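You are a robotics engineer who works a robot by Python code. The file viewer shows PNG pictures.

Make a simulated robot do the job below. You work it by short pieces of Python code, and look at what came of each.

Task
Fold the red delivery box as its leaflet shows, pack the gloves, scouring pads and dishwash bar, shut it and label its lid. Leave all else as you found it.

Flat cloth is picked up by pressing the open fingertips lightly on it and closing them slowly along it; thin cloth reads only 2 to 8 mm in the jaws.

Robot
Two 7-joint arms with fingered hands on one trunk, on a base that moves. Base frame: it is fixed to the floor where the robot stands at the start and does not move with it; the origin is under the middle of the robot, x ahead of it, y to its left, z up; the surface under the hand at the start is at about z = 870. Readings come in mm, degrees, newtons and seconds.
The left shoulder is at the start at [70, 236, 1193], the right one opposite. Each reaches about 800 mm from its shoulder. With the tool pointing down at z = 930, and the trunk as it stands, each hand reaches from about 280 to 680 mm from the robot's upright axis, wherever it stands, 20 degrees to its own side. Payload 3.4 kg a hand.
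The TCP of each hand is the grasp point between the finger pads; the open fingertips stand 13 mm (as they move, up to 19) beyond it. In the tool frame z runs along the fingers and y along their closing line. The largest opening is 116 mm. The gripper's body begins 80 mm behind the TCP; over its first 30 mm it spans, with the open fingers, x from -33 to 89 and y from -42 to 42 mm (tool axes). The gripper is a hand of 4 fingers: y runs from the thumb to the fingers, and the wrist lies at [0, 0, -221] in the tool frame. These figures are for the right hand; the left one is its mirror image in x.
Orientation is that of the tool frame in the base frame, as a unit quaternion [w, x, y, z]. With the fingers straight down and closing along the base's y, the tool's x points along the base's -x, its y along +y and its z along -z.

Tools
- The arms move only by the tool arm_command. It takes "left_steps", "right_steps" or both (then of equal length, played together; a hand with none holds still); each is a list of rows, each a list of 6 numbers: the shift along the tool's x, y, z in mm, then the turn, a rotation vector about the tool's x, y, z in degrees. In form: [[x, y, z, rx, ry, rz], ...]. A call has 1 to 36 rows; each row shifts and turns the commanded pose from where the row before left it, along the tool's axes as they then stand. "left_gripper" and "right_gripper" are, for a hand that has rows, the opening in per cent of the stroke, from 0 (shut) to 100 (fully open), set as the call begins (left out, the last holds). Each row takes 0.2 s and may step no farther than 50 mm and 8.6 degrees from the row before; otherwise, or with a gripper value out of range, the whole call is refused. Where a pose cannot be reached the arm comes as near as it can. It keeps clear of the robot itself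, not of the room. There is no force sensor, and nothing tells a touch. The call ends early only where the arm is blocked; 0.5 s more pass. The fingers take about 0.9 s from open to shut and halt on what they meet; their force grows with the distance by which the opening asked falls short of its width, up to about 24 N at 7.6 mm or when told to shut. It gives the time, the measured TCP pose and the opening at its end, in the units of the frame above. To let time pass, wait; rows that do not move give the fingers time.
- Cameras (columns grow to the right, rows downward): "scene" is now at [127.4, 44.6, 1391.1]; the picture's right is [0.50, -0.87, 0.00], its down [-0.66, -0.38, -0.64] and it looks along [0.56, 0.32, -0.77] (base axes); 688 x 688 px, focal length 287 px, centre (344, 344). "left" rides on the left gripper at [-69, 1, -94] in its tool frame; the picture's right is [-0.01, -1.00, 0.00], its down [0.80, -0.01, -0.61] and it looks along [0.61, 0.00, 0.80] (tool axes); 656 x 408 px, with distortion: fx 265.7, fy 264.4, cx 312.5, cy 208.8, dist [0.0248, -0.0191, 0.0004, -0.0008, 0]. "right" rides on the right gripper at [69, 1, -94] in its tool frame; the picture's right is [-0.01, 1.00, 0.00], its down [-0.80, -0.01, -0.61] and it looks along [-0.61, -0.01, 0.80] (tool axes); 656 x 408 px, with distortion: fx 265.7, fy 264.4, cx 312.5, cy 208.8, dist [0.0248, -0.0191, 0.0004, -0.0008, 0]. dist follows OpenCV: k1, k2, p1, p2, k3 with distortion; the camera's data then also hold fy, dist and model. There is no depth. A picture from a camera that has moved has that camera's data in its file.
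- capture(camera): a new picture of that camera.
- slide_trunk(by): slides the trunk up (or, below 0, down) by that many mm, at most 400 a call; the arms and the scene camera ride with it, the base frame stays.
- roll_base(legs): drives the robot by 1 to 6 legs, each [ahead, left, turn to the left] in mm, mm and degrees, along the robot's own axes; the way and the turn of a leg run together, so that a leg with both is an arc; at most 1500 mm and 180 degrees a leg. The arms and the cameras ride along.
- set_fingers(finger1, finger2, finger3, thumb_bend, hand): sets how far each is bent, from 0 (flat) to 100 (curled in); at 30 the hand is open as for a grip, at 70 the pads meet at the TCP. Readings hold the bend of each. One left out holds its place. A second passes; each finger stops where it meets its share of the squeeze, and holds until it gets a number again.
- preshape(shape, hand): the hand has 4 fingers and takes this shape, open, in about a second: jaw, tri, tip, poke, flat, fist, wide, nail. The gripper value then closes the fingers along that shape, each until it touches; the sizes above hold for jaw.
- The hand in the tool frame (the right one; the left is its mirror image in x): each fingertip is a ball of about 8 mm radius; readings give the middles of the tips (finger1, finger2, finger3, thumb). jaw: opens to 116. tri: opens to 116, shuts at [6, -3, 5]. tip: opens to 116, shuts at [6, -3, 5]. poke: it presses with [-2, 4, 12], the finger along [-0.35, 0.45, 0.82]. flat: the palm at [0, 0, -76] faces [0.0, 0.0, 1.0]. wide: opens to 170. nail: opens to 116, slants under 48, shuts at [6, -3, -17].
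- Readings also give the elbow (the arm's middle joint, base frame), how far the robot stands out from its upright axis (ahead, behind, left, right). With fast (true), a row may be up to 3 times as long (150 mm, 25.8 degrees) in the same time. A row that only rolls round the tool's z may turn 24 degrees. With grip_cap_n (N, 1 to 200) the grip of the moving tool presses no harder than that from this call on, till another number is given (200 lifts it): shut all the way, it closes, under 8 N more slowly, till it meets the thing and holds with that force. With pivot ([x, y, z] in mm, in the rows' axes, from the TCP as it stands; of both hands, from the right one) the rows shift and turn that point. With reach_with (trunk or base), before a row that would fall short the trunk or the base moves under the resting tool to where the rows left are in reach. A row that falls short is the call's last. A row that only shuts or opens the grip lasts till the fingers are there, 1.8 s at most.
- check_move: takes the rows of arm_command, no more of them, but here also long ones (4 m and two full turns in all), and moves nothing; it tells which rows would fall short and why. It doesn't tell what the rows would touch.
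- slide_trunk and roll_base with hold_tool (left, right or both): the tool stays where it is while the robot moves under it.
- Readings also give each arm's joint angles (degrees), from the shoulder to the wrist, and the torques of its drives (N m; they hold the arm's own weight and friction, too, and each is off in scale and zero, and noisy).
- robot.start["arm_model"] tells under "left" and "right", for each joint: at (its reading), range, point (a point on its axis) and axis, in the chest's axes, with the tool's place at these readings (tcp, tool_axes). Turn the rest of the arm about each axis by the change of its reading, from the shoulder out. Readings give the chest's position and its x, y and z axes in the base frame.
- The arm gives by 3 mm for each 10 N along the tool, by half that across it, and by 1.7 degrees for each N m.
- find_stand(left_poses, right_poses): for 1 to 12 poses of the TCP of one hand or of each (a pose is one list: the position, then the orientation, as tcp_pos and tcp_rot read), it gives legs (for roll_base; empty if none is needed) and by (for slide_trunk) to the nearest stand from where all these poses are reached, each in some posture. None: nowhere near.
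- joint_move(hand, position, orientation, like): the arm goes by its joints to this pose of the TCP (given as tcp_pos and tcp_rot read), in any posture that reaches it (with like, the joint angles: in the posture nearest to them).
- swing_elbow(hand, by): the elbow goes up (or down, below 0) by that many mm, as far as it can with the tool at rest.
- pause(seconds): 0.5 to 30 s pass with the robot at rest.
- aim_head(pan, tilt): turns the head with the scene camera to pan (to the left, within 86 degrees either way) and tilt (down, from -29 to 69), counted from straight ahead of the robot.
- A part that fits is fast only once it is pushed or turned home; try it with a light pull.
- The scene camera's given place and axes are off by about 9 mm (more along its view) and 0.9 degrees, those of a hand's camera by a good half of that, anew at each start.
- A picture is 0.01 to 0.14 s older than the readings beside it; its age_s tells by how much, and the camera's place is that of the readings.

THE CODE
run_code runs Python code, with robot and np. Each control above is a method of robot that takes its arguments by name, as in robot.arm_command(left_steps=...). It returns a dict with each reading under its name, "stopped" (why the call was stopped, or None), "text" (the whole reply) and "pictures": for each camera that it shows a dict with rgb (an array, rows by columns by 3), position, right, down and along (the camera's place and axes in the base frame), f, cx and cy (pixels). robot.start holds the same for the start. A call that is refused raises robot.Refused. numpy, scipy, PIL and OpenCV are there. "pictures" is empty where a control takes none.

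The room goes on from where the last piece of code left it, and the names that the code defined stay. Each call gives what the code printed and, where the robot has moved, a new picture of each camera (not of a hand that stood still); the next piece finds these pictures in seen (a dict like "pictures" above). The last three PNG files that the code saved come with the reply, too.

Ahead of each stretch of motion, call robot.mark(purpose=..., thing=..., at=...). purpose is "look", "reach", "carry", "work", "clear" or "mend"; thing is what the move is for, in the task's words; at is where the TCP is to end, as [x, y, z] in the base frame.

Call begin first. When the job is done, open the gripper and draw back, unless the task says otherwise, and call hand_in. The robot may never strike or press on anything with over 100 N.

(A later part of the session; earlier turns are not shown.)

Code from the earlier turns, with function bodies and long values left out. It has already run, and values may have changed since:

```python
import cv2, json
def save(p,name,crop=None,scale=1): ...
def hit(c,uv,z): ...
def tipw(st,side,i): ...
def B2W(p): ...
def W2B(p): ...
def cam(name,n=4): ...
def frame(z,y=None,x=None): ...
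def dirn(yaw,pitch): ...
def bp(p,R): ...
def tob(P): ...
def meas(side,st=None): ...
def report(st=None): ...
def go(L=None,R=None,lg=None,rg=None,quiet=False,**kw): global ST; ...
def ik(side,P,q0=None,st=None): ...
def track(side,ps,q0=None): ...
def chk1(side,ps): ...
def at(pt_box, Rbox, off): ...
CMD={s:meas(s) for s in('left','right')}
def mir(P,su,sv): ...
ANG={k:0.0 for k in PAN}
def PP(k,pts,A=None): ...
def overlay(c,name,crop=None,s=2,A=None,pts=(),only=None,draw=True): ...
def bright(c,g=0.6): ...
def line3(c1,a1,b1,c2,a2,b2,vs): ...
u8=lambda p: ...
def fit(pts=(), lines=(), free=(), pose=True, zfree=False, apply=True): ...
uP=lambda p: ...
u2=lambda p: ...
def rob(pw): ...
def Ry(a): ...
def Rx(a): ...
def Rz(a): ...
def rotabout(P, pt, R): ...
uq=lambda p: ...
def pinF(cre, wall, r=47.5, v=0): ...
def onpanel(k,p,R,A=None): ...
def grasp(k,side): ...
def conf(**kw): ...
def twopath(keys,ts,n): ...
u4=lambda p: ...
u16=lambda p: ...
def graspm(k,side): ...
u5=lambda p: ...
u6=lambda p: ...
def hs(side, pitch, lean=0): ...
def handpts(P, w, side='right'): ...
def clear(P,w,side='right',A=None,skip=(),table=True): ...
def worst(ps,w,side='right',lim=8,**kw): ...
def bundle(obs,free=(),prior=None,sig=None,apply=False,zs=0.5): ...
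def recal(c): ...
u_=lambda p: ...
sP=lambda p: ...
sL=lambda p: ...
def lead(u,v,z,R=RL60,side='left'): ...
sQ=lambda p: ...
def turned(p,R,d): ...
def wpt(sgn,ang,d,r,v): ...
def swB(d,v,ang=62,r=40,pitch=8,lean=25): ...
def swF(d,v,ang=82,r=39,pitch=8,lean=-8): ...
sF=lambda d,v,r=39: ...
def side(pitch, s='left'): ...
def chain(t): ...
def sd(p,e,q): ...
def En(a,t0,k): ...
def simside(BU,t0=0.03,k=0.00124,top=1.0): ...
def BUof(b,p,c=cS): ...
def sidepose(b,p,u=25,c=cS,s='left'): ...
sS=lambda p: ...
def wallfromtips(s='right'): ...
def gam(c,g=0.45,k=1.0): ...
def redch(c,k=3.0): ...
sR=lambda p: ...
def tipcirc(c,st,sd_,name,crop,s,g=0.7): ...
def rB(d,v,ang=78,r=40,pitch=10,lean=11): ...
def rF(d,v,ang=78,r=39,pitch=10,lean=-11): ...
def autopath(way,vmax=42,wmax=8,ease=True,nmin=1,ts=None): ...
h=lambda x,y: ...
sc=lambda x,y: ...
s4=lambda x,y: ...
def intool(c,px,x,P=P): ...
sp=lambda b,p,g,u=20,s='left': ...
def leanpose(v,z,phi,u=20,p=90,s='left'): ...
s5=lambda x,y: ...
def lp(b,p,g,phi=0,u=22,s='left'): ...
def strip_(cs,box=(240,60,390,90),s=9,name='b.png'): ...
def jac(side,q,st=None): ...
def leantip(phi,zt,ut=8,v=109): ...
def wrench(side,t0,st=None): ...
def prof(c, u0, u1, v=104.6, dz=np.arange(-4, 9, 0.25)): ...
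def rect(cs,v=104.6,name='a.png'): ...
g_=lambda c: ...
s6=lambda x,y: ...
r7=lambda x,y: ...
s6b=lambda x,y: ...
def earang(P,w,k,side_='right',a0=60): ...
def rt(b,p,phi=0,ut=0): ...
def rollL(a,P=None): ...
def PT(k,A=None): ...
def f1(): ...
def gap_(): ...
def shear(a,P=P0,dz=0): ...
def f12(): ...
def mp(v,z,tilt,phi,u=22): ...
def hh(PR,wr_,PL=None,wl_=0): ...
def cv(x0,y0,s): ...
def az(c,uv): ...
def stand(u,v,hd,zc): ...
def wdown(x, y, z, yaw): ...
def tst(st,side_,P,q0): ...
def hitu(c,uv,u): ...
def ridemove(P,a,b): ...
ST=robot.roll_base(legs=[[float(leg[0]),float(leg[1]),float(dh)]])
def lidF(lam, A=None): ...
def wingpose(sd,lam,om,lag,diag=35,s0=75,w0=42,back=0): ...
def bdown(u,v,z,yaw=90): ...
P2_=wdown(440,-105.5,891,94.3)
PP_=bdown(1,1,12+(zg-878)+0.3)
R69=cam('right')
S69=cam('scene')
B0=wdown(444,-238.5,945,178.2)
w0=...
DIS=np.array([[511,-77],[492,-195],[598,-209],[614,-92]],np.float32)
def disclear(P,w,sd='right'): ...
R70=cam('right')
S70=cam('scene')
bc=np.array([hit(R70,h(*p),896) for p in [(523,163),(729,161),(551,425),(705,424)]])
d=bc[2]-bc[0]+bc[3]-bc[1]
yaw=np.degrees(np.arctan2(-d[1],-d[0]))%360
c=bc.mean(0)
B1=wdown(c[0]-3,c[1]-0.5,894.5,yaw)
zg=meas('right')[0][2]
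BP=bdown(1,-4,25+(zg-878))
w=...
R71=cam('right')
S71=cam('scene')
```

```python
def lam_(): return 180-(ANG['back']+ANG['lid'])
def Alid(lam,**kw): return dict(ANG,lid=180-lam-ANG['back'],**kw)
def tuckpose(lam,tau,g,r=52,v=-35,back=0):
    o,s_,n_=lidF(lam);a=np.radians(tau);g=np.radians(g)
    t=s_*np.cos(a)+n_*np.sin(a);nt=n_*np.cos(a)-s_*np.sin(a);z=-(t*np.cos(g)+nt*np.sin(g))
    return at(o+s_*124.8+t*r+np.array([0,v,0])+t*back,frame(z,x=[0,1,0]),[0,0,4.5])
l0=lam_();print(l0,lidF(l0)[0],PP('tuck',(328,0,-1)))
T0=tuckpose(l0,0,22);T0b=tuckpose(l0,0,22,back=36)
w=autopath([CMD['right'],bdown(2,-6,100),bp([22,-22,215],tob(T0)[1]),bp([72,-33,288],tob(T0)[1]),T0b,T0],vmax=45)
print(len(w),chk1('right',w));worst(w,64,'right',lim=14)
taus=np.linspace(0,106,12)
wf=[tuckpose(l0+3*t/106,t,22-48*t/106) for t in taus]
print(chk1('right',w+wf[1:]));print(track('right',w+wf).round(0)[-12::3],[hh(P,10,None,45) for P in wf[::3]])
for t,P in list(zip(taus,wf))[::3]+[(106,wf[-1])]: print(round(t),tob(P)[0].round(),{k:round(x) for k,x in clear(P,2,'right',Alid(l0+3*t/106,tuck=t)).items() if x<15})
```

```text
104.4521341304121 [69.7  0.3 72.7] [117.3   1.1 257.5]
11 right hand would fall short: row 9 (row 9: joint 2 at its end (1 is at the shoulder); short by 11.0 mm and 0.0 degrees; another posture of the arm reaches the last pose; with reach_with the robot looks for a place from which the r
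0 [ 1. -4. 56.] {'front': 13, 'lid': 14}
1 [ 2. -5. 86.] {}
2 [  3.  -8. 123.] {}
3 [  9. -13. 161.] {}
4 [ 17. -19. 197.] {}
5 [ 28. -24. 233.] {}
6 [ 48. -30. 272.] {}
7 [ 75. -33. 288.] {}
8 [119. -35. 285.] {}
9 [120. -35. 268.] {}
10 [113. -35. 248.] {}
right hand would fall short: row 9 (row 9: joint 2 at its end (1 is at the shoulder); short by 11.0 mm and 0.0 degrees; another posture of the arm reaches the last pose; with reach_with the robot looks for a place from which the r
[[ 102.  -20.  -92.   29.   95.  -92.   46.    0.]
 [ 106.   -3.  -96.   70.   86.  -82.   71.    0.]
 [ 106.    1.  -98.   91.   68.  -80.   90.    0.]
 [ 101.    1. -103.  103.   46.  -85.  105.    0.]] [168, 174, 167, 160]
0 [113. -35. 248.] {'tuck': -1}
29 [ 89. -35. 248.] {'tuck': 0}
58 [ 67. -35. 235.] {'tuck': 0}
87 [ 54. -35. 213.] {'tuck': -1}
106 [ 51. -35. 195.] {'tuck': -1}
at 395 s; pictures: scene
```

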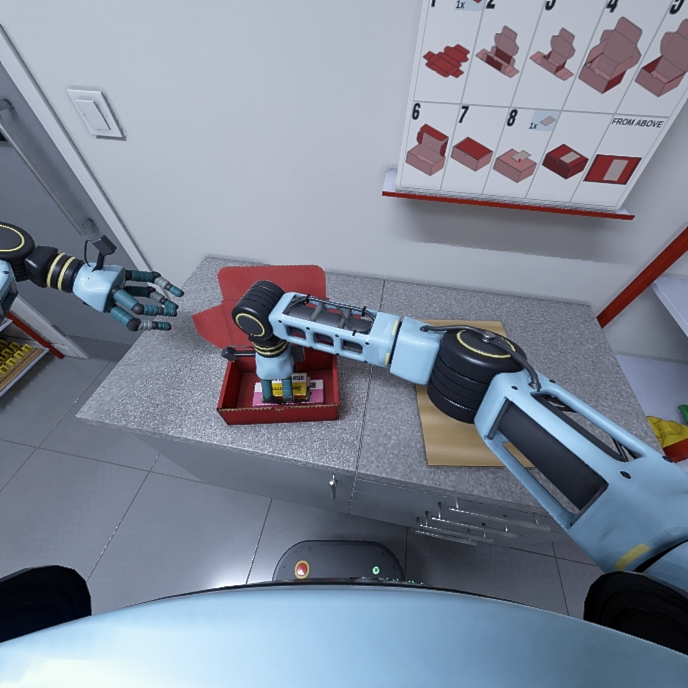

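```python
def stz(dz):
    s=dict(ST);s['chest position']=np.array(ST['chest position'])+[0,0,dz];return s
def trk(sd,ps,dz=0,q=None):
    q=q if q is not None else ST[sd+'_joint angles'];out=[]
    for P in ps:
        q,e=ik(sd,P,q,stz(dz));out.append(np.r_[q,e])
    return np.array(out)
def wingseq(sd,l0,lend=58):
    S=[(l0,om,-10+38*om/94) for om in np.linspace(0,94,7)]+[(l,94-3*(l0-l)/(l0-lend),28) for l in np.linspace(l0,lend,5)[1:]]
    return S,[wingpose(sd,*s) for s in S]
for dz in (0,60):
    print('dz',dz)
    print(trk('right',[tuckpose(l0,0,30,v=-50,back=30),tuckpose(l0,0,30,v=-50),tuckpose(l0+3,106,-24,v=-50)],dz).round(0))
    for sd in('left','right'):
        S,ps=wingseq(sd,l0);print(sd);print(trk(sd,ps,dz).round(0)[[0,3,6,7,8,9,10]])
for sd in ('left',):
    S,ps=wingseq(sd,l0,54)
    for s,P in zip(S,ps): print(np.round(s),tob(P)[0].round(),{k:round(x) for k,x in clear(P,2,sd,Alid(s[0],tuck=58,wingL=s[1],wingR=s[1])).items() if x<15})
```

```text
dz 0
[[ 104.   -9.  -88.   49.   88.  -90.   54.    0.]
 [ 104.   -7.  -93.   55.   91.  -86.   58.    0.]
 [  92.    3. -106.  108.   25.  -93.  109.    0.]]
left
[[ 40.  56. -32.  75. 115. -85.  21.   0.]
 [ 10.  71. -11. 109. 104. -59.  66.   0.]
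 [ -3.  58.   0. 132.  58. -62. 124.   0.]
 [-20.  42.  10. 139.  48. -55. 110.   0.]
 [-31.  28.  13. 140.  47. -42.  89.   0.]
 [-40.  23.  12. 137.  61. -25.  61.   0.]
 [-39.   6.  14. 129.  97. -31.   8.   0.]]
right
[[ 52.  27. -48.  78.  98. -73.  40.   0.]
 [ 48.  38. -53. 107.  72. -59.  98.   0.]
 [ 27.  12. -40. 119.  21. -82. 132.   0.]
 [ 12.  11. -39. 126.   7. -71. 123.   0.]
 [ -2.  12. -39. 129.  -4. -54. 116.   0.]
 [-13.  12. -37. 127. -13. -33. 111.   0.]
 [-21.   9. -33. 120. -17. -11. 105.   0.]]
dz 60
[[  97.   -7.  -88.   54.   82.  -86.   58.    0.]
 [  96.   -5.  -93.   59.   83.  -82.   61.    0.]
 [  73.    5. -103.  104.    7.  -93.  102.    0.]]
left
[[ 36.  52. -32.  69. 112. -83.  14.   0.]
 [  6.  65. -13. 105. 100. -56.  60.   0.]
 [ -9.  49.  -2. 128.  51. -57. 116.   0.]
 [-24.  38.   6. 132.  44. -46. 103.   0.]
 [-34.  32.   7. 132.  46. -29.  86.   0.]
 [-40.  41.   0. 126.  47.  -2.  81.   0.]
 [-37.  47. -11. 117.  45.  21.  78.   0.]]
right
[[ 47.  25. -48.  72.  96. -70.  32.   0.]
 [ 39.  35. -51. 103.  67. -56.  91.   0.]
 [ 17.  11. -38. 115.  15. -74. 125.   0.]
 [  4.  11. -38. 121.   4. -60. 119.   0.]
 [ -8.  11. -37. 121.  -6. -41. 114.   0.]
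 [-17.   9. -34. 117. -13. -21. 109.   0.]
 [-22.   6. -31. 108. -12.   1.  98.   0.]]
[104.   0. -10.] [ 88. 149. 148.] {'wingL': 0}
[104.  16.  -4.] [ 77. 147. 151.] {'wingL': 0}
[104.  31.   3.] [ 66. 142. 154.] {'wingL': 0}
[104.  47.   9.] [ 57. 135. 156.] {'wingL': 0}
[104.  63.  15.] [ 50. 125. 158.] {'wingL': -1}
[104.  78.  22.] [ 46. 114. 159.] {'wingL': -1}
[104.  94.  28.] [ 45. 102. 159.] {'wingL': -1}
[92. 93. 28.] [ 27. 103. 152.] {'wingL': -1}
[79. 92. 28.] [ 10. 103. 140.] {'wingL': -1}
[67. 92. 28.] [ -3. 104. 126.] {'wingL': -1}
[54. 91. 28.] [-13. 104. 109.] {'front': 4, 'earFL': 11, 'wingL': -1, 'outL': 9, 'stripL': 8, 'inL': 9}
at 395 s; pictures: none, as the robot has not moved
```

```python
T0=tuckpose(l0,0,28,v=-50);T0b=tuckpose(l0,0,28,v=-50,back=22)
w=autopath([CMD['right'],bdown(2,-6,100),bp([20,-28,215],tob(T0)[1]),bp([68,-46,283],tob(T0)[1]),bp([104,-50,281],tob(T0)[1]),T0],vmax=45)
print(len(w),chk1('right',w));worst(w[5:],64,'right',lim=14)
if 'every' in chk1('right',w):
    robot.mark(purpose='clear',thing='dishwash bar',at=bdown(2,-6,100)[0].round().tolist())
    go(R=[CMD['right']],rg=36,quiet=True)
    robot.mark(purpose='reach',thing="red delivery box (the lid's tuck flap)",at=T0[0].round().tolist())
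    go(R=w)
R72=cam('right');S72=cam('scene');L72=cam('left');overlay(R72,'a.png',s=2);overlay(S72,'b.png',crop=(180,220,430,440),s=5)
```

```text
10 every row is in reach
0 [ 31. -34. 244.] {}
1 [ 55. -43. 278.] {}
2 [ 93. -49. 282.] {}
3 [110. -50. 269.] {}
4 [113. -50. 248.] {}
t 399.0 stopped None
left tcp(box) [ 96.4 199.  184.3] err(box) [-1.4  0.1  0.7] rot err [0.3 0.1 0.3] w 44.7 wide [55.0, 55.0, 55.0, 54.0]
   tips tool [[-19.3, 29.8, 3.6], [18.5, 29.8, 4.9], [19.2, -30.3, 4.0], [-17.9, -29.9, 3.9]]
   tips box [[129.4, 189.1, 193.7], [122.5, 209.9, 162.9], [63.3, 202.7, 170.5], [70.5, 181.4, 200.0]]
   q [43.3, 55.9, -24.9, 68.6, 112.1, -95.2, 18.9] tau [10.17, 6.15, 5.01, 2.36, 0.78, 0.07, -0.03]
right tcp(box) [113.1 -46.8 247.4] err(box) [ 0.3  2.9 -0.9] rot err [-0.1  0.2 -0.2] w 60.9 wide [49.0, 49.0, 49.0, 48.0]
   tips tool [[18.5, 39.3, 4.5], [-18.9, 39.0, 3.5], [-19.2, -38.4, 4.3], [19.5, -39.0, 3.6]]
   tips box [[152.4, -28.5, 252.1], [151.7, -65.9, 253.0], [76.6, -65.9, 234.4], [76.0, -27.2, 234.9]]
   q [91.9, -9.2, -72.7, 53.3, 69.7, -97.3, 55.8] tau [13.26, 1.34, 5.2, 1.06, -0.04, 0.01, 0.09]
at 399 s; pictures: scene, right, a.png, b.png
```

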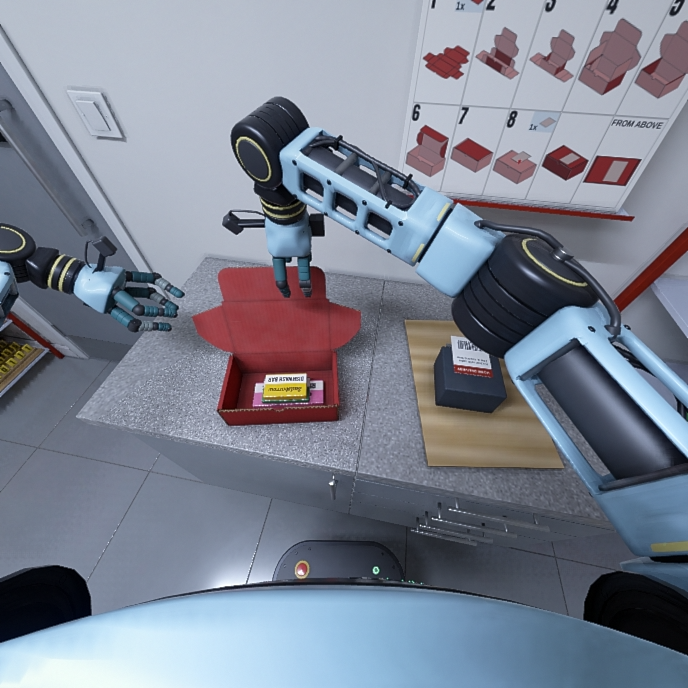

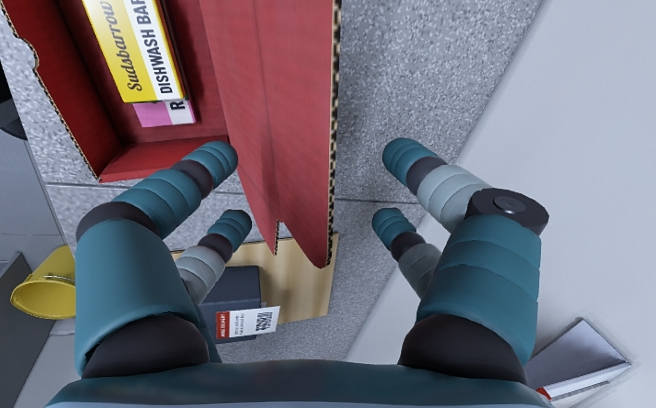

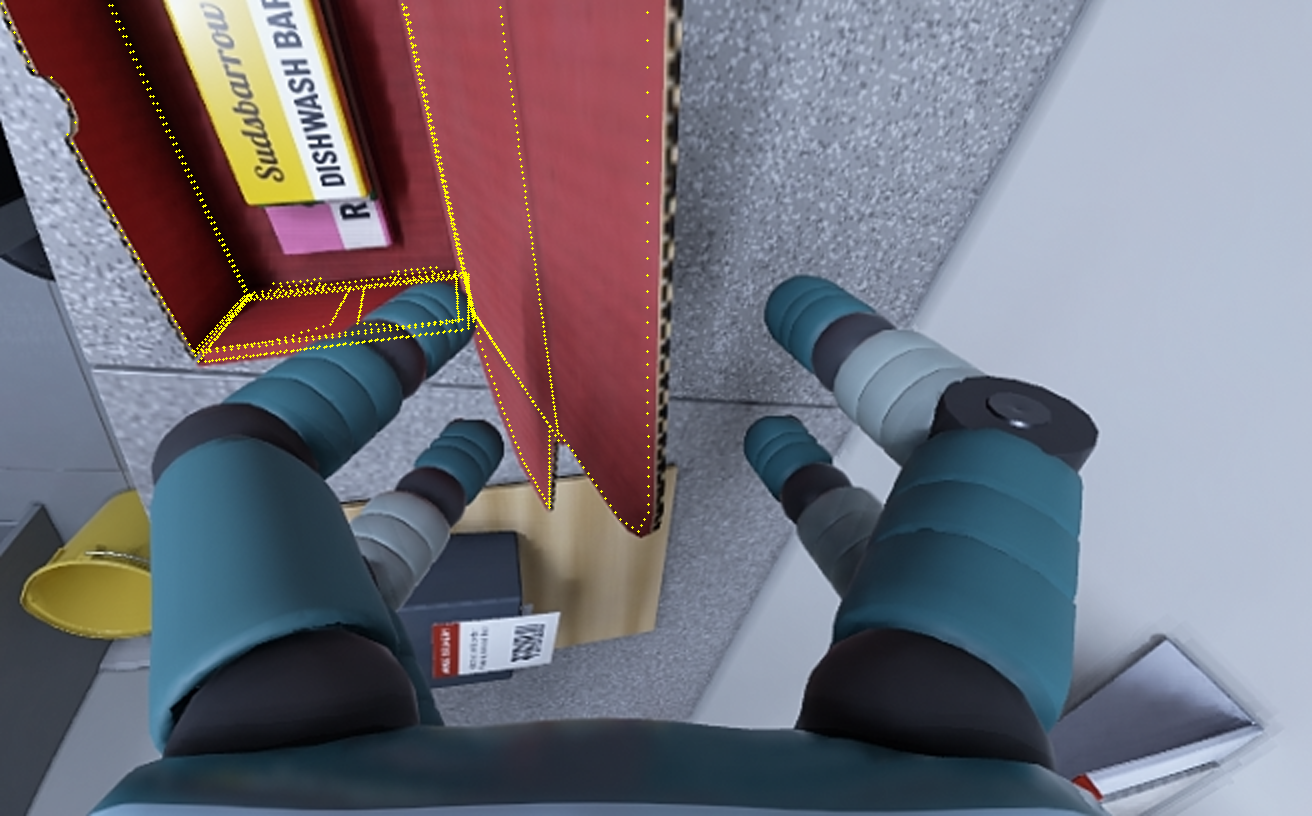

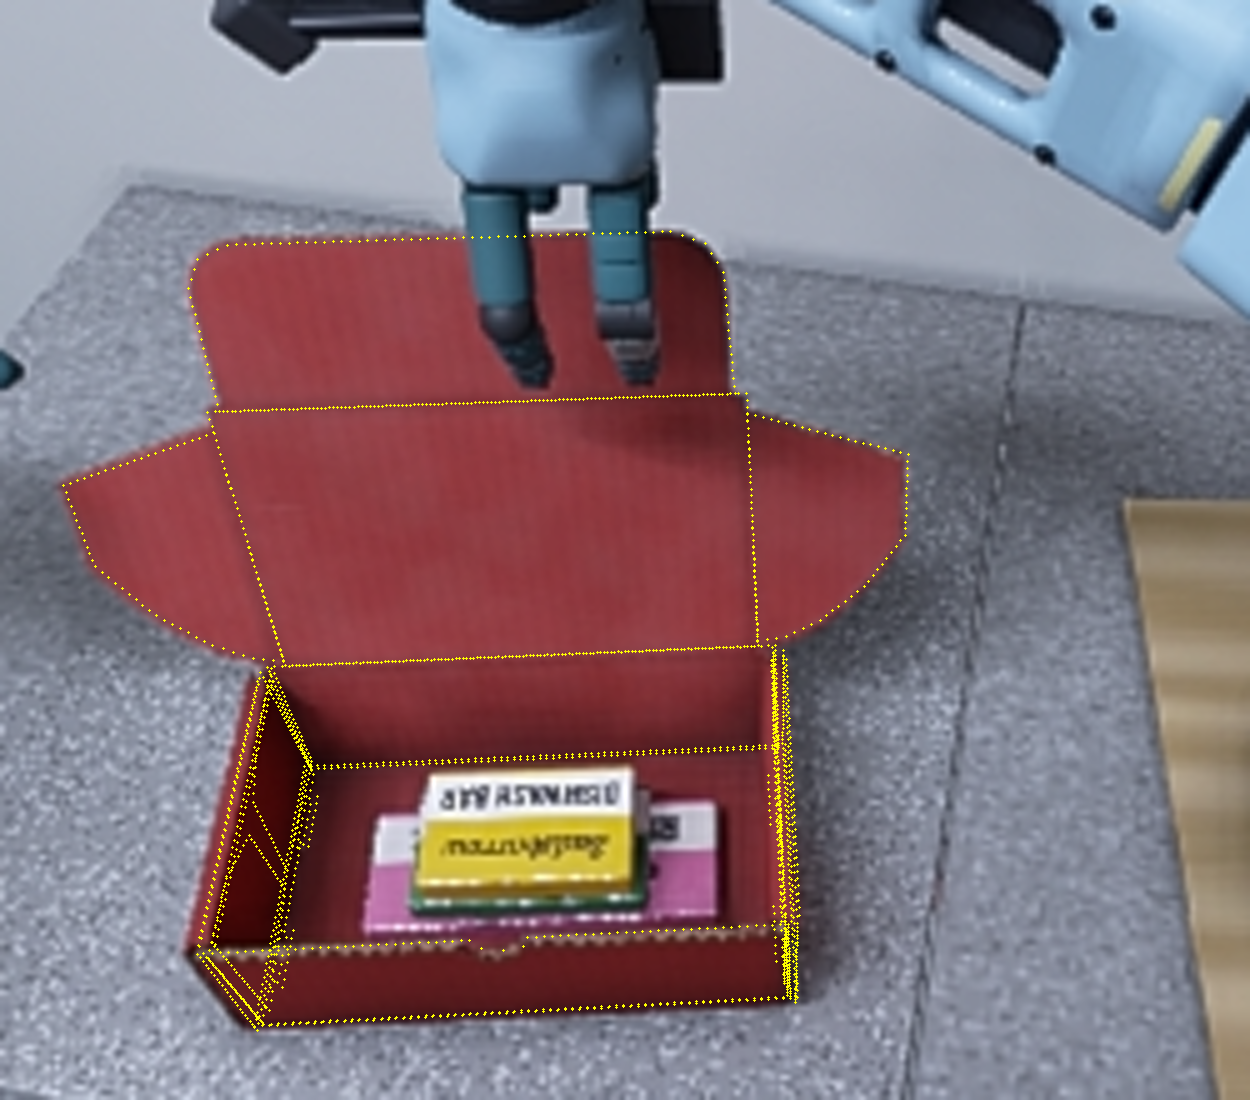

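```python
def tp(t): return tuckpose(l0+3*t/106,t,28-52*t/106,v=-50)
robot.mark(purpose='work',thing="red delivery box (fold the lid's tuck flap)",at=tp(106)[0].round().tolist())
go(R=[CMD['right']],rg=0,grip_cap_n=14,quiet=True);print(ST['right_width'],ST['right_fingertips'])
w=[tp(t) for t in (4,12,22,32,42,50,55)]
print(chk1('right',w))
go(R=w,quiet=True);print(ST['right_width'],ST['right_fingertips'])
R73=cam('right');S73=cam('scene');L73=cam('left');A_=Alid(l0+1.5,tuck=55)
overlay(R73,'a.png',s=2,A=A_);overlay(S73,'b.png',crop=(180,220,430,440),s=5,A=A_)
```

```text
3.5 [[19.2, 6.9, 4.7], [-18.6, 7.4, 3.6], [-19.0, -7.0, 3.5], [18.2, -8.5, 2.4]]
every row is in reach
2.7 [[19.0, 8.2, 4.3], [-18.9, 9.0, 4.9], [-18.8, -3.4, 3.4], [18.2, -4.5, 1.7]]
at 404 s; pictures: scene, right, a.png, b.png
```

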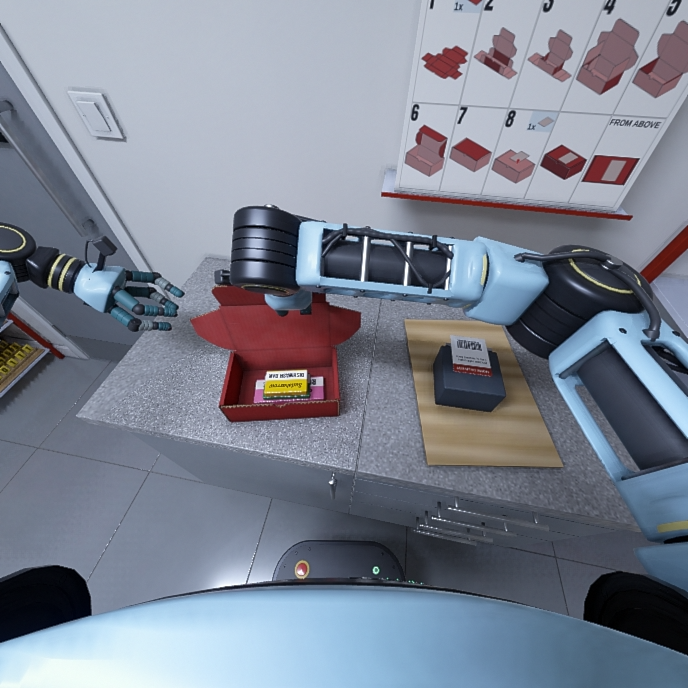

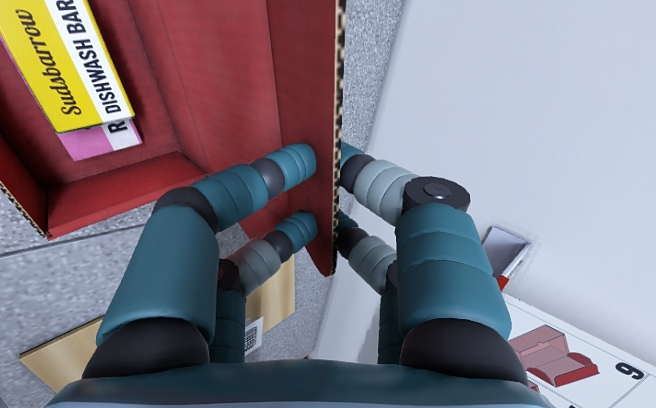

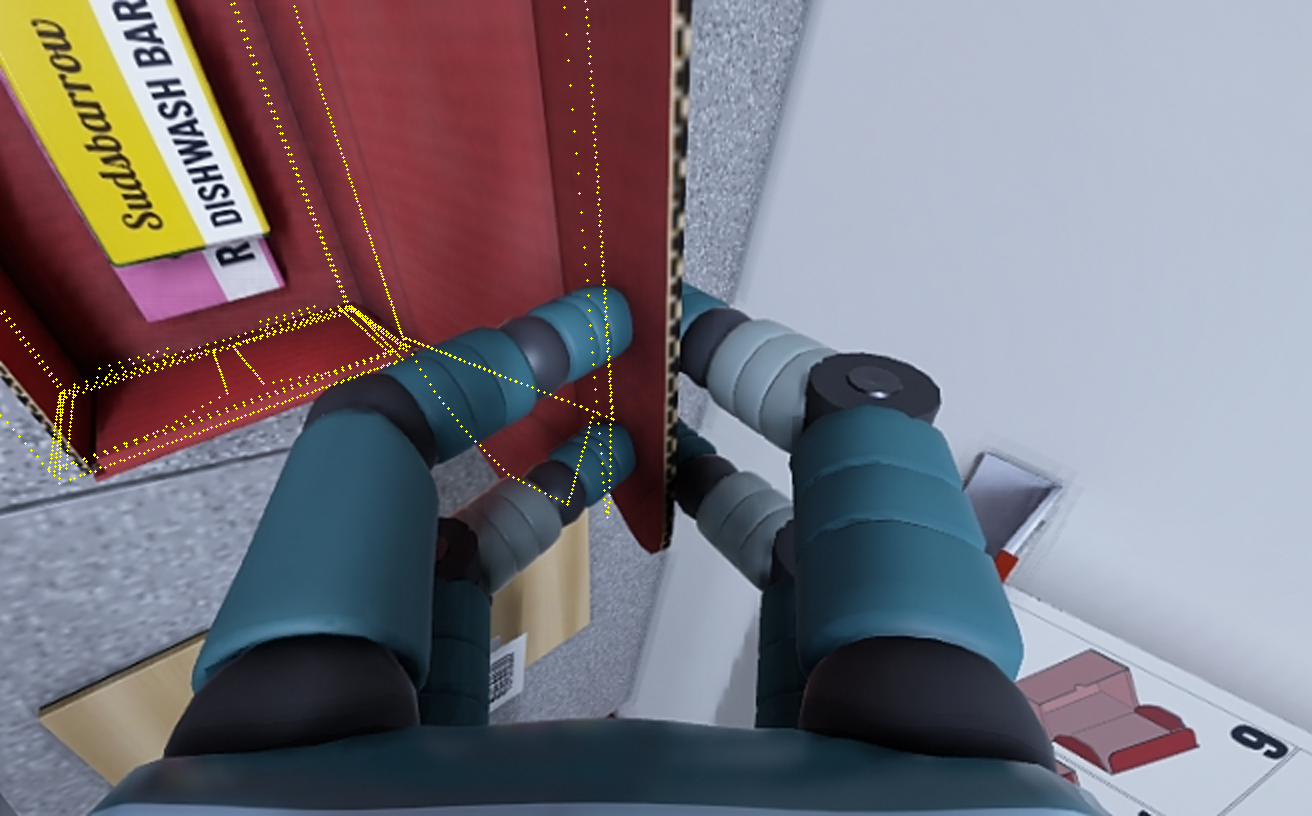

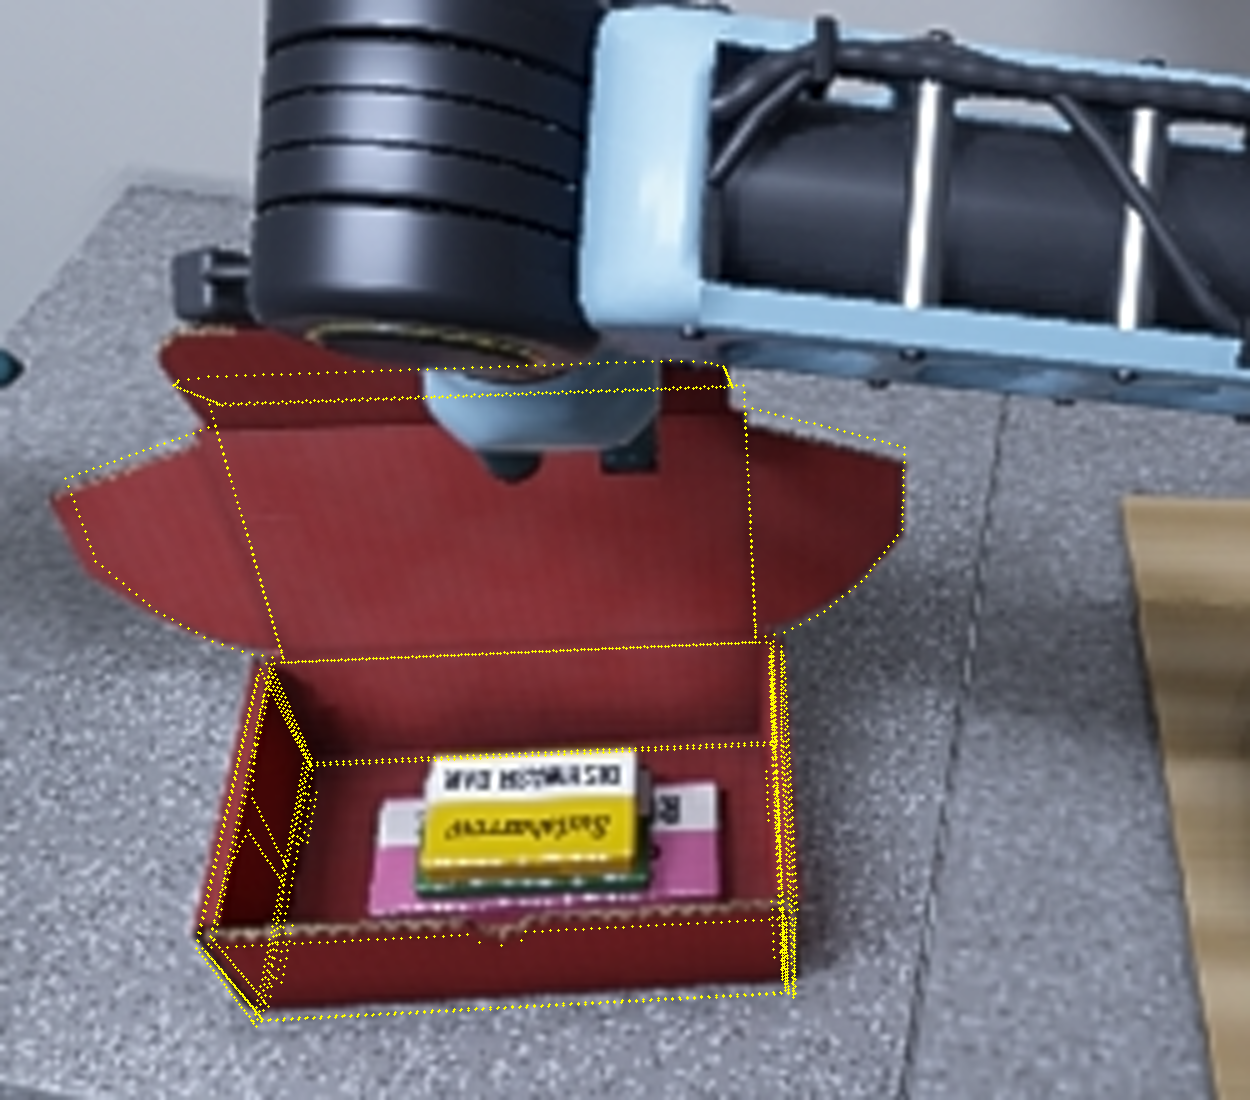

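```python
s5c=cv(180,220,5)
ANG.update(Alid(98,tuck=30))
pts=[(S73,'wingL',(232,166),s5c(50,495)),(S73,'wingR',(232,-166),s5c(905,462)),(S73,'lid',(262,102.5),s5c(197,431)),(S73,'front',(-137.2,110,-1),s5c(208,935)),(S73,'front',(-137.2,-110,-1),s5c(783,905)),(S73,'front',(-126,0,-1),s5c(502,933)),
(S73,'outL',(-65.3,113.2,-2),s5c(255,1008)),(R73,'outR',(-65.3,-187,-2),h(98,479))]
lines=[(R73,'tuck',(328,-78,-1),(328,78,-1),h(681,20)),(R73,'tuck',(328,-78,-1),(328,78,-1),h(673,400)),(R73,'tuck',(262,-78),(262,78),h(531,10)),(R73,'tuck',(262,-78),(262,78),h(560,280)),(R73,'lid',(137.2,-78),(137.2,78),h(325,10)),(R73,'lid',(137.2,-78),(137.2,78),h(385,225))]
fit(pts,lines,free=('lid','tuck','back','front'))
print(lam_(),PP('tuck',(262,0,-1)),PP('tuck',(328,0,-1)))
T=PT('tuck');print([( (W2B(tipw(ST,'right',i))-T[:3,3])@T[:3,:3]).round(1) for i in range(4)])
overlay(R73,'a.png',s=2);overlay(L73,'b.png',s=2)
```

```text
shift(box) [ 9.5 -0.6  0. ] turn 0.27 {'lid': np.float64(0.8), 'tuck': np.float64(19.4), 'back': np.float64(85.9), 'front': np.float64(85.6)}
 res [ 0.7  0.1  0.6 -0.3 -0.3 -0.2 -0.   0.3  0.9 -0.   0.6 -0.3  0.4 -0.5 -0.6 -1.6 -0.1  0.1  0.6 -0.6  1.1 -1.1]
{'o': array([542.8, 250.1, 870.2]), 'th': np.float64(3.901284936780181)}
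93.30884194375588 [ 76.2   0.8 197.4] [ 57.9   1.1 260.8]
[array([311.5, -29.1,  -5. ]), array([311.1, -67.1,  -5.5]), array([307.4, -66.8,   6.5]), array([308.7, -29.8,   7.6])]
at 404 s; pictures: a.png, b.png
```

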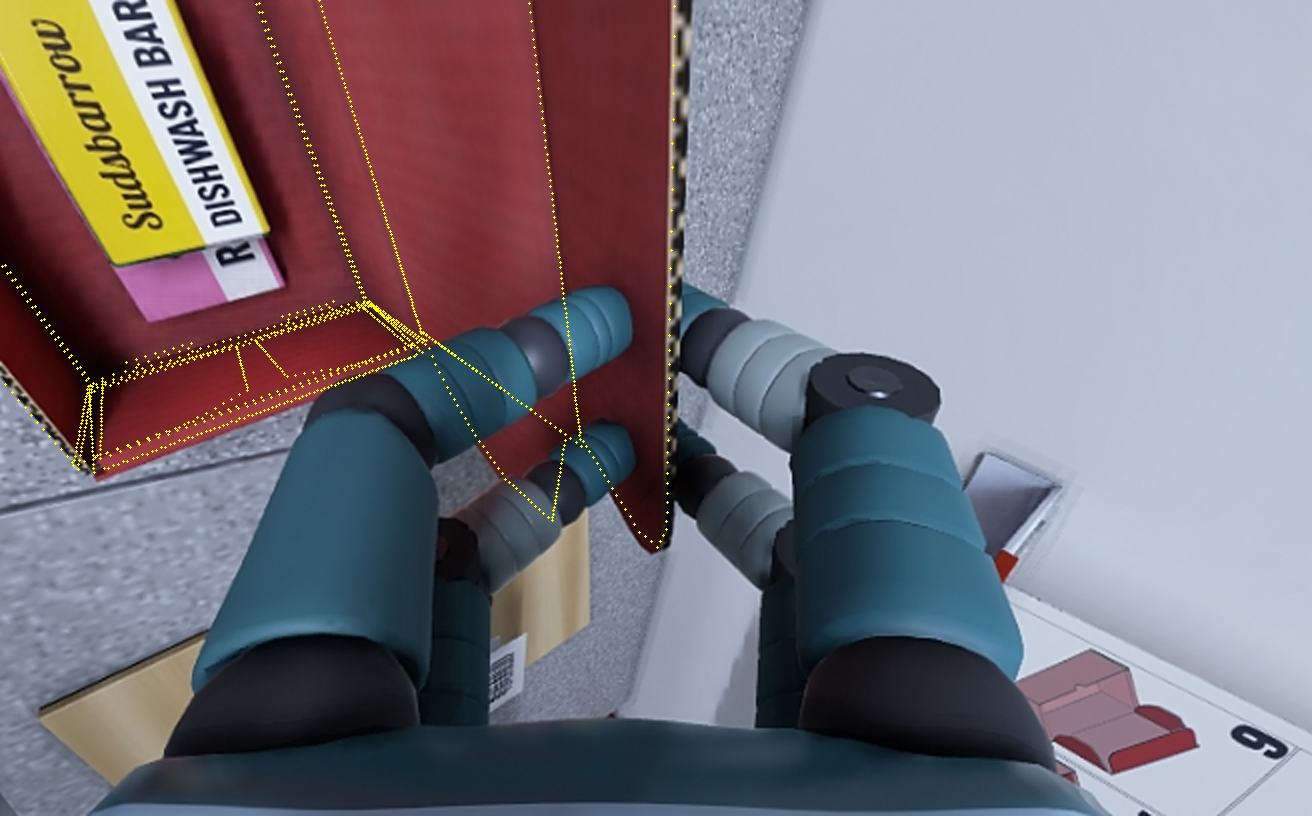

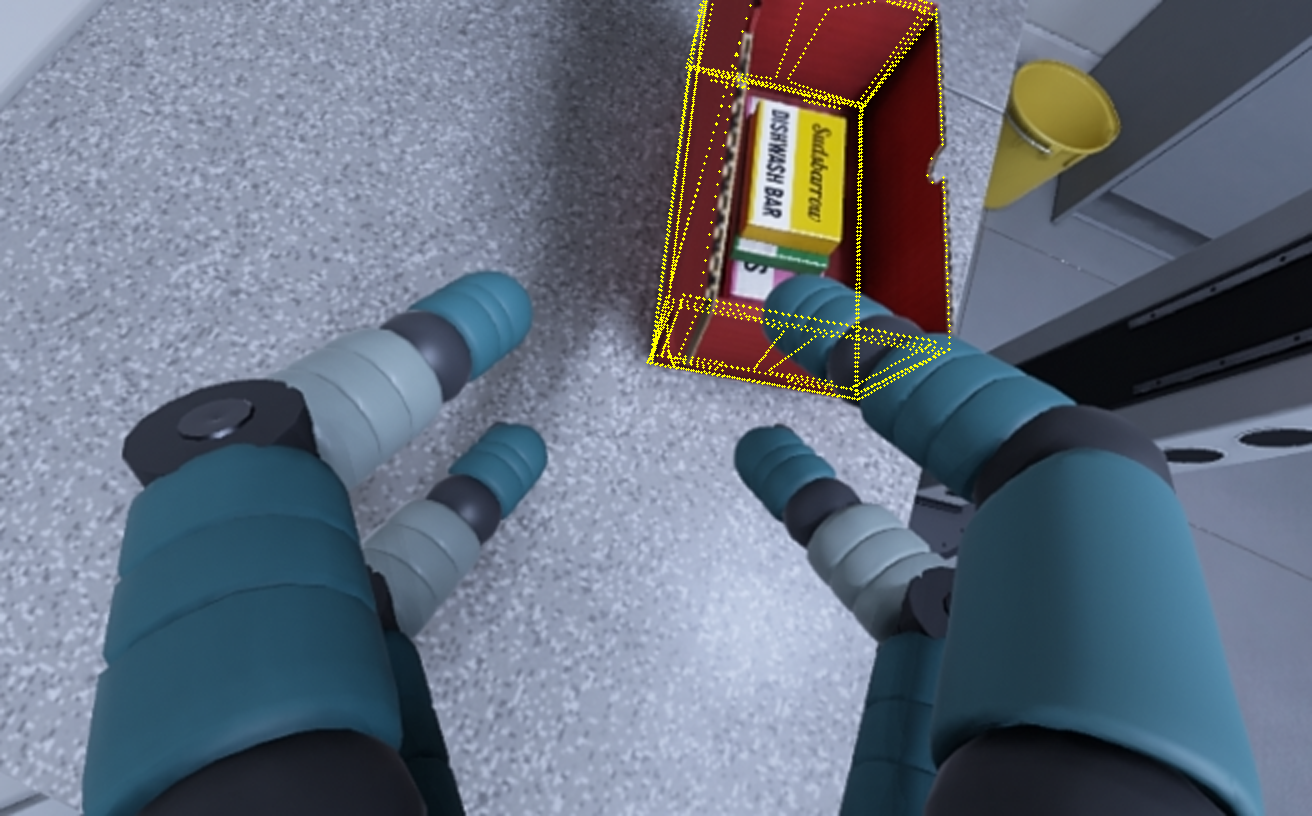

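```python
import inspect
S74=robot.capture(camera='scene')['pictures']['scene']
R74=robot.capture(camera='right')['pictures']['right']
L74=robot.capture(camera='left')['pictures']['left']
save(S74,'s74.png',(150,130,450,440),4)
save(R74,'r74.png',None,2)
save(L74,'l74.png',None,2)
```

```text
at 404 s; pictures: s74.png, r74.png, l74.png
```

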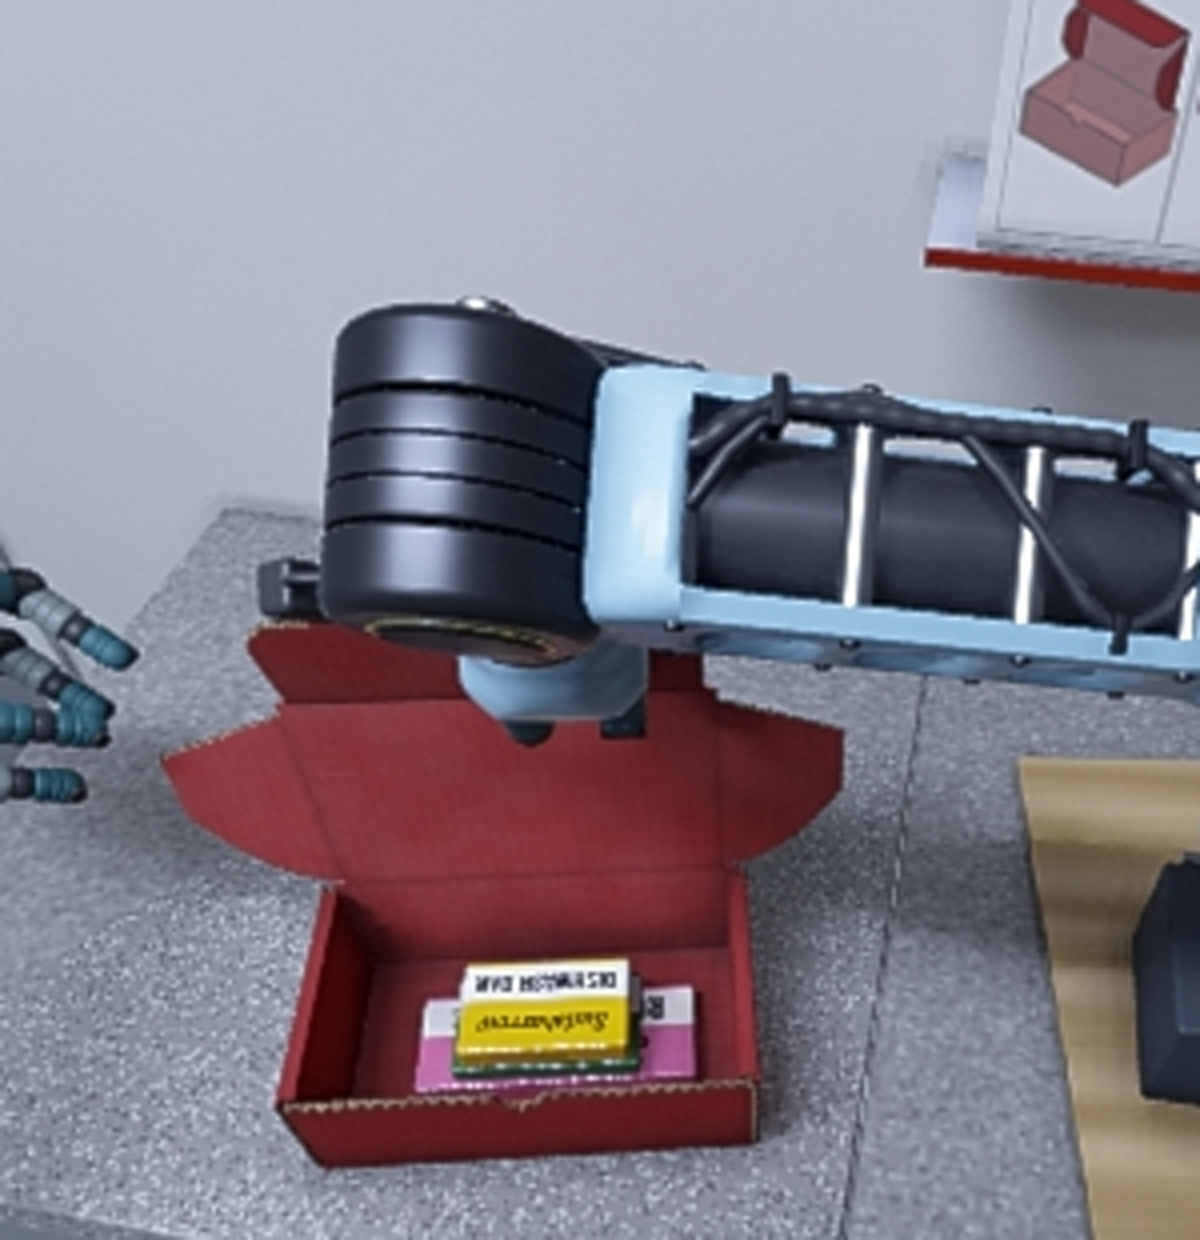

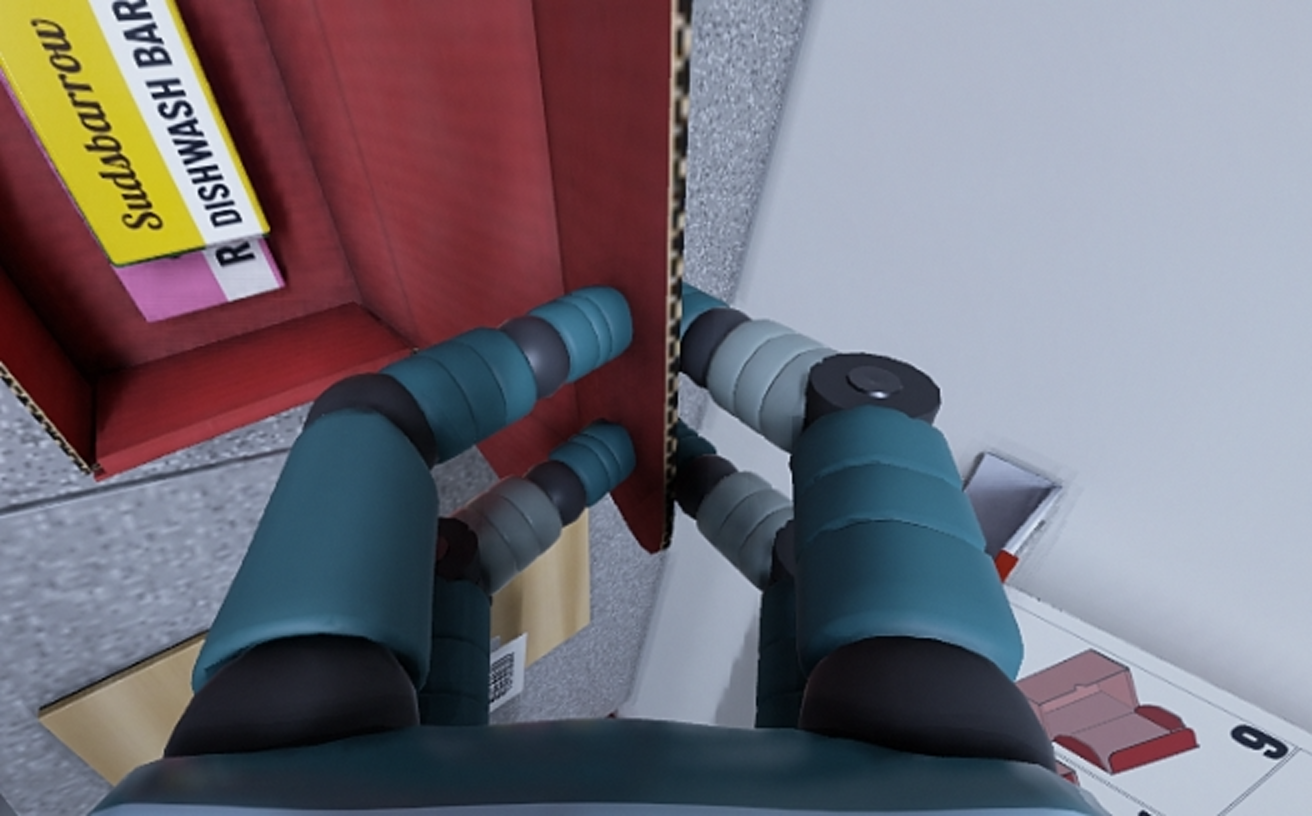

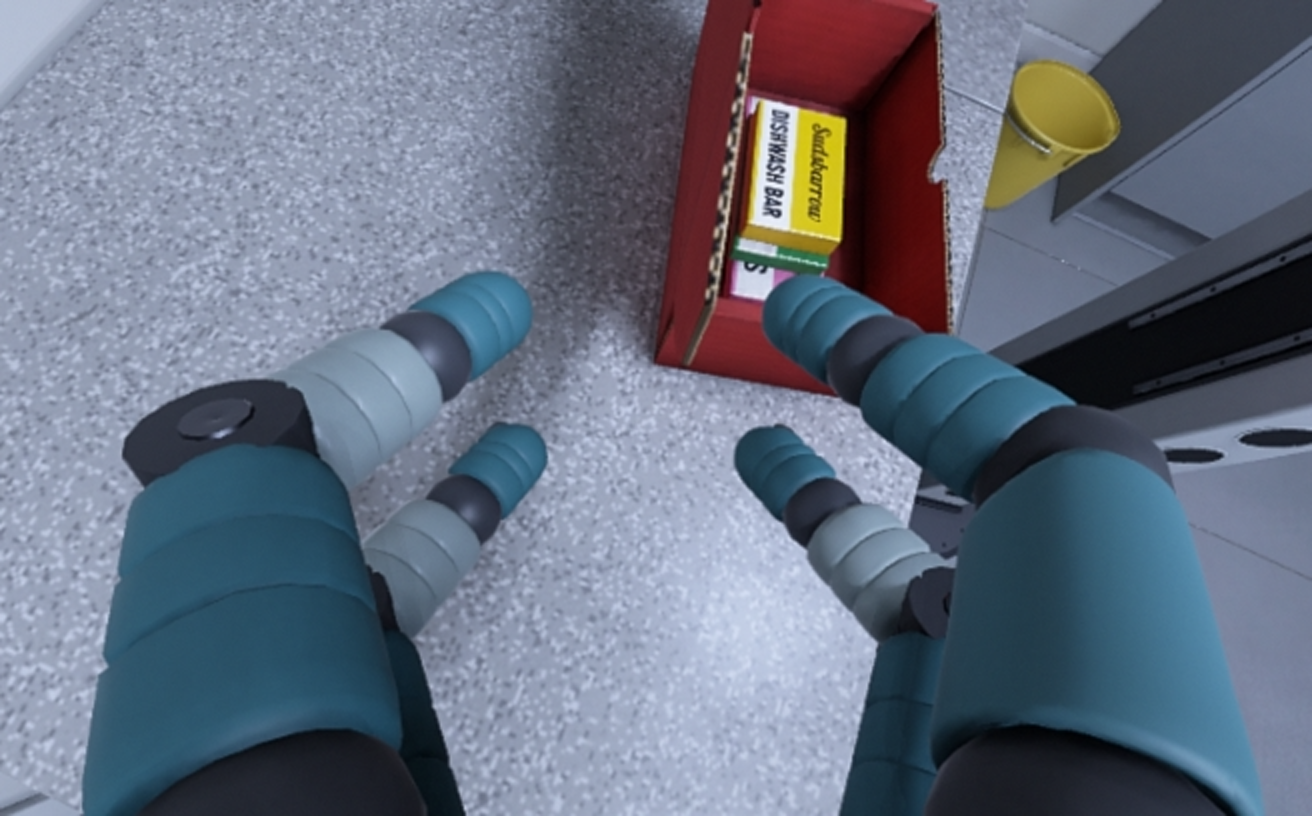

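```python
pc,Rc=tob(CMD['right']); pin0=pc+Rc@np.array([0,0,4.5]); H=lidF(90)[0]
print('cmd pin',pin0,'hinge',H,'z',Rc[:,2], 'pitch',np.degrees(np.arcsin(-Rc[2,2])))
print([W2B(tipw(ST,'right',i)).round(1) for i in range(4)])
def tpin(tau,beta,pitch,r=47.5,extra=0):
    d=np.sqrt(124.8**2+r**2+2*124.8*r*np.cos(np.radians(tau)))-extra
    b=np.radians(beta);p=H+d*np.array([np.sin(b),0,np.cos(b)]);p[1]=pin0[1]
    return at(p,frame(dirn(0,pitch),x=[0,1,0]),[0,0,4.5])
print(tob(tpin(19,-2.5,51))[0],pc, tob(tpin(19,-2.5,51))[1].round(2),Rc.round(2))
seq=[(30,-1,46),(42,0.5,40),(54,1.5,34),(66,2,30),(80,2,28),(93,2,27),(104,2,27)]
ps=[tpin(*s,extra=2+0.02*(s[0]-19)) for s in seq]
print(trk('right',ps).round(0))
for s,P in zip(seq,ps):
    tau=s[0];lam=90+s[1]+np.degrees(np.arctan2(47.5*np.sin(np.radians(tau)),124.8+47.5*np.cos(np.radians(tau))))
    o=clear(P,2,'right',Alid(lam,tuck=tau));print(s,'lam',round(lam),'lead',round(lam-tau-s[2]),tob(P)[0].round(),{k:round(v) for k,v in o.items() if v<25})
```

```text
cmd pin [ 61.7 -49.3 233.1] hinge [69.   0.3 72.8] z [ 0.6 -0.  -0.8] pitch 49.989869979468736
[array([ 66.3, -28.1, 246.2]), array([ 66.8, -66. , 246.1]), array([ 56.4, -65.8, 239.2]), array([ 54.9, -28.8, 240. ])]
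[ 58.7 -49.3 246.5] [ 58.8 -49.3 236.5] [[-0.   0.8  0.6]
 [ 1.  -0.  -0. ]
 [ 0.   0.6 -0.8]] [[ 0.   0.8  0.6]
 [ 1.  -0.  -0. ]
 [ 0.   0.6 -0.8]]
[[ 100.    5.  -94.   97.   55.  -85.   91.    0.]
 [ 102.    5.  -99.  100.   50.  -83.   97.    0.]
 [ 100.    5. -101.  102.   41.  -85.  101.    0.]
 [  96.    5. -102.  103.   34.  -87.  103.    0.]
 [  92.    5. -102.  103.   28.  -88.  102.    0.]
 [  88.    5. -101.  103.   23.  -89.  101.    0.]
 [  85.    5. -100.  103.   20.  -90.  100.    0.]]
(30, -1, 46) lam 97 lead 21 [ 63. -49. 241.] {'tuck': -1}
(42, 0.5, 40) lam 102 lead 20 [ 67. -49. 236.] {'tuck': -2}
(54, 1.5, 34) lam 106 lead 18 [ 69. -49. 230.] {'tuck': -2}
(66, 2, 30) lam 109 lead 13 [ 70. -49. 223.] {'tuck': -3}
(80, 2, 28) lam 111 lead 3 [ 70. -49. 213.] {'tuck': -3}
(93, 2, 27) lam 113 lead -7 [ 69. -49. 202.] {'tuck': -4}
(104, 2, 27) lam 114 lead -17 [ 69. -49. 193.] {'tuck': -4}
at 404 s; pictures: none, as the robot has not moved
```

```python
report()
print(ST['text'][:1500])
```

```text
t 404.2 stopped None
left tcp(box) [ 86.6 199.  184.8] err(box) [-2.6 -0.1  1.2] rot err [0.4 0.  0.3] w 44.7 wide [55.0, 55.0, 55.0, 54.0]
   tips tool [[-19.3, 29.8, 3.6], [18.5, 29.8, 4.9], [19.2, -30.3, 4.0], [-17.9, -29.9, 3.9]]
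   tips box [[119.5, 188.9, 194.3], [112.8, 209.8, 163.5], [53.5, 202.9, 170.9], [60.6, 181.5, 200.4]]
   q [43.8, 55.6, -25.1, 68.0, 111.9, -95.5, 18.7] tau [10.26, 5.98, 5.04, 2.45, 0.76, 0.13, -0.01]
right tcp(box) [ 57.  -47.  244.1] err(box) [-1.7  2.3  7.5] rot err [ 0.3 -0.1 -0.4] w 2.7 wide [69.0, 69.0, 72.0, 77.0]
   tips tool [[19.0, 8.2, 4.3], [-18.9, 9.0, 4.9], [-18.8, -3.4, 3.4], [18.2, -4.5, 1.7]]
   tips box [[66.3, -28.1, 246.2], [66.8, -66.0, 246.1], [56.4, -65.8, 239.2], [54.9, -28.8, 240.0]]
   q [89.5, 4.5, -82.6, 95.9, 49.9, -94.1, 83.9] tau [3.89, -0.93, 0.67, 0.46, 2.22, 0.23, 0.04]
clock: 404.2
left_tcp_pos: [615.7, 454.6, 1055.0]
left_tcp_rot: [0.311, 0.542, 0.709, -0.325]
left_width: 44.7
left_shape: wide
left_bend: [55.0, 55.0, 55.0, 54.0]
left_fingertips: [[-19.3, 29.8, 3.6], [18.5, 29.8, 4.9], [19.2, -30.3, 4.0], [-17.9, -29.9, 3.9]]
left_joint angles: [43.8, 55.6, -25.1, 68.0, 111.9, -95.5, 18.7]
left_joint torques: [10.26, 5.98, 5.04, 2.45, 0.76, 0.13, -0.01]
left_elbow: [299.4, 579.3, 1143.1]
right_tcp_pos: [602.9, 207.1, 1114.3]
right_tcp_rot: [0.234, 0.646, 0.682, 0.251]
right_width: 2.7
right_shape: wide
right_bend: [69.0, 69.0, 72.0, 77.0]
right_fingertips: [[19.0, 8.2, 4.3], [-18.9, 9.0, 4.9], [-18.8, -3.4, 3.4], [18.2, -4.5, 1.7]]
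right_joint angles: [89.5, 4.5, -82.6, 95.9, 49.9, -94.1, 83.9]
right_joint torques: [3.89, -0.93, 0.67, 0.46, 2.22, 0.23, 0.04]
right_elbow: [437.9, -105.8, 1245.3]
right joints allow a turn about the tool's z of: [120.0, -270.0]
trunk travel left (down, up): [-750.0, 190.0]
robot x, y, heading: [94.4, 126.1, 0.0]
stands out: [585.0, 263.0, 557.0, 297.0]
chest position: [94.2, 128.2, 1243.7]
chest axes: [[1.0, -0.0039, -0.0005], [0.0039, 1.0, -0.0008], [0.0005, 0.0008, 1.0]]
head pan, tilt: [0.1, 52.1]
at 404 s; pictures: none, as the robot has not moved
```

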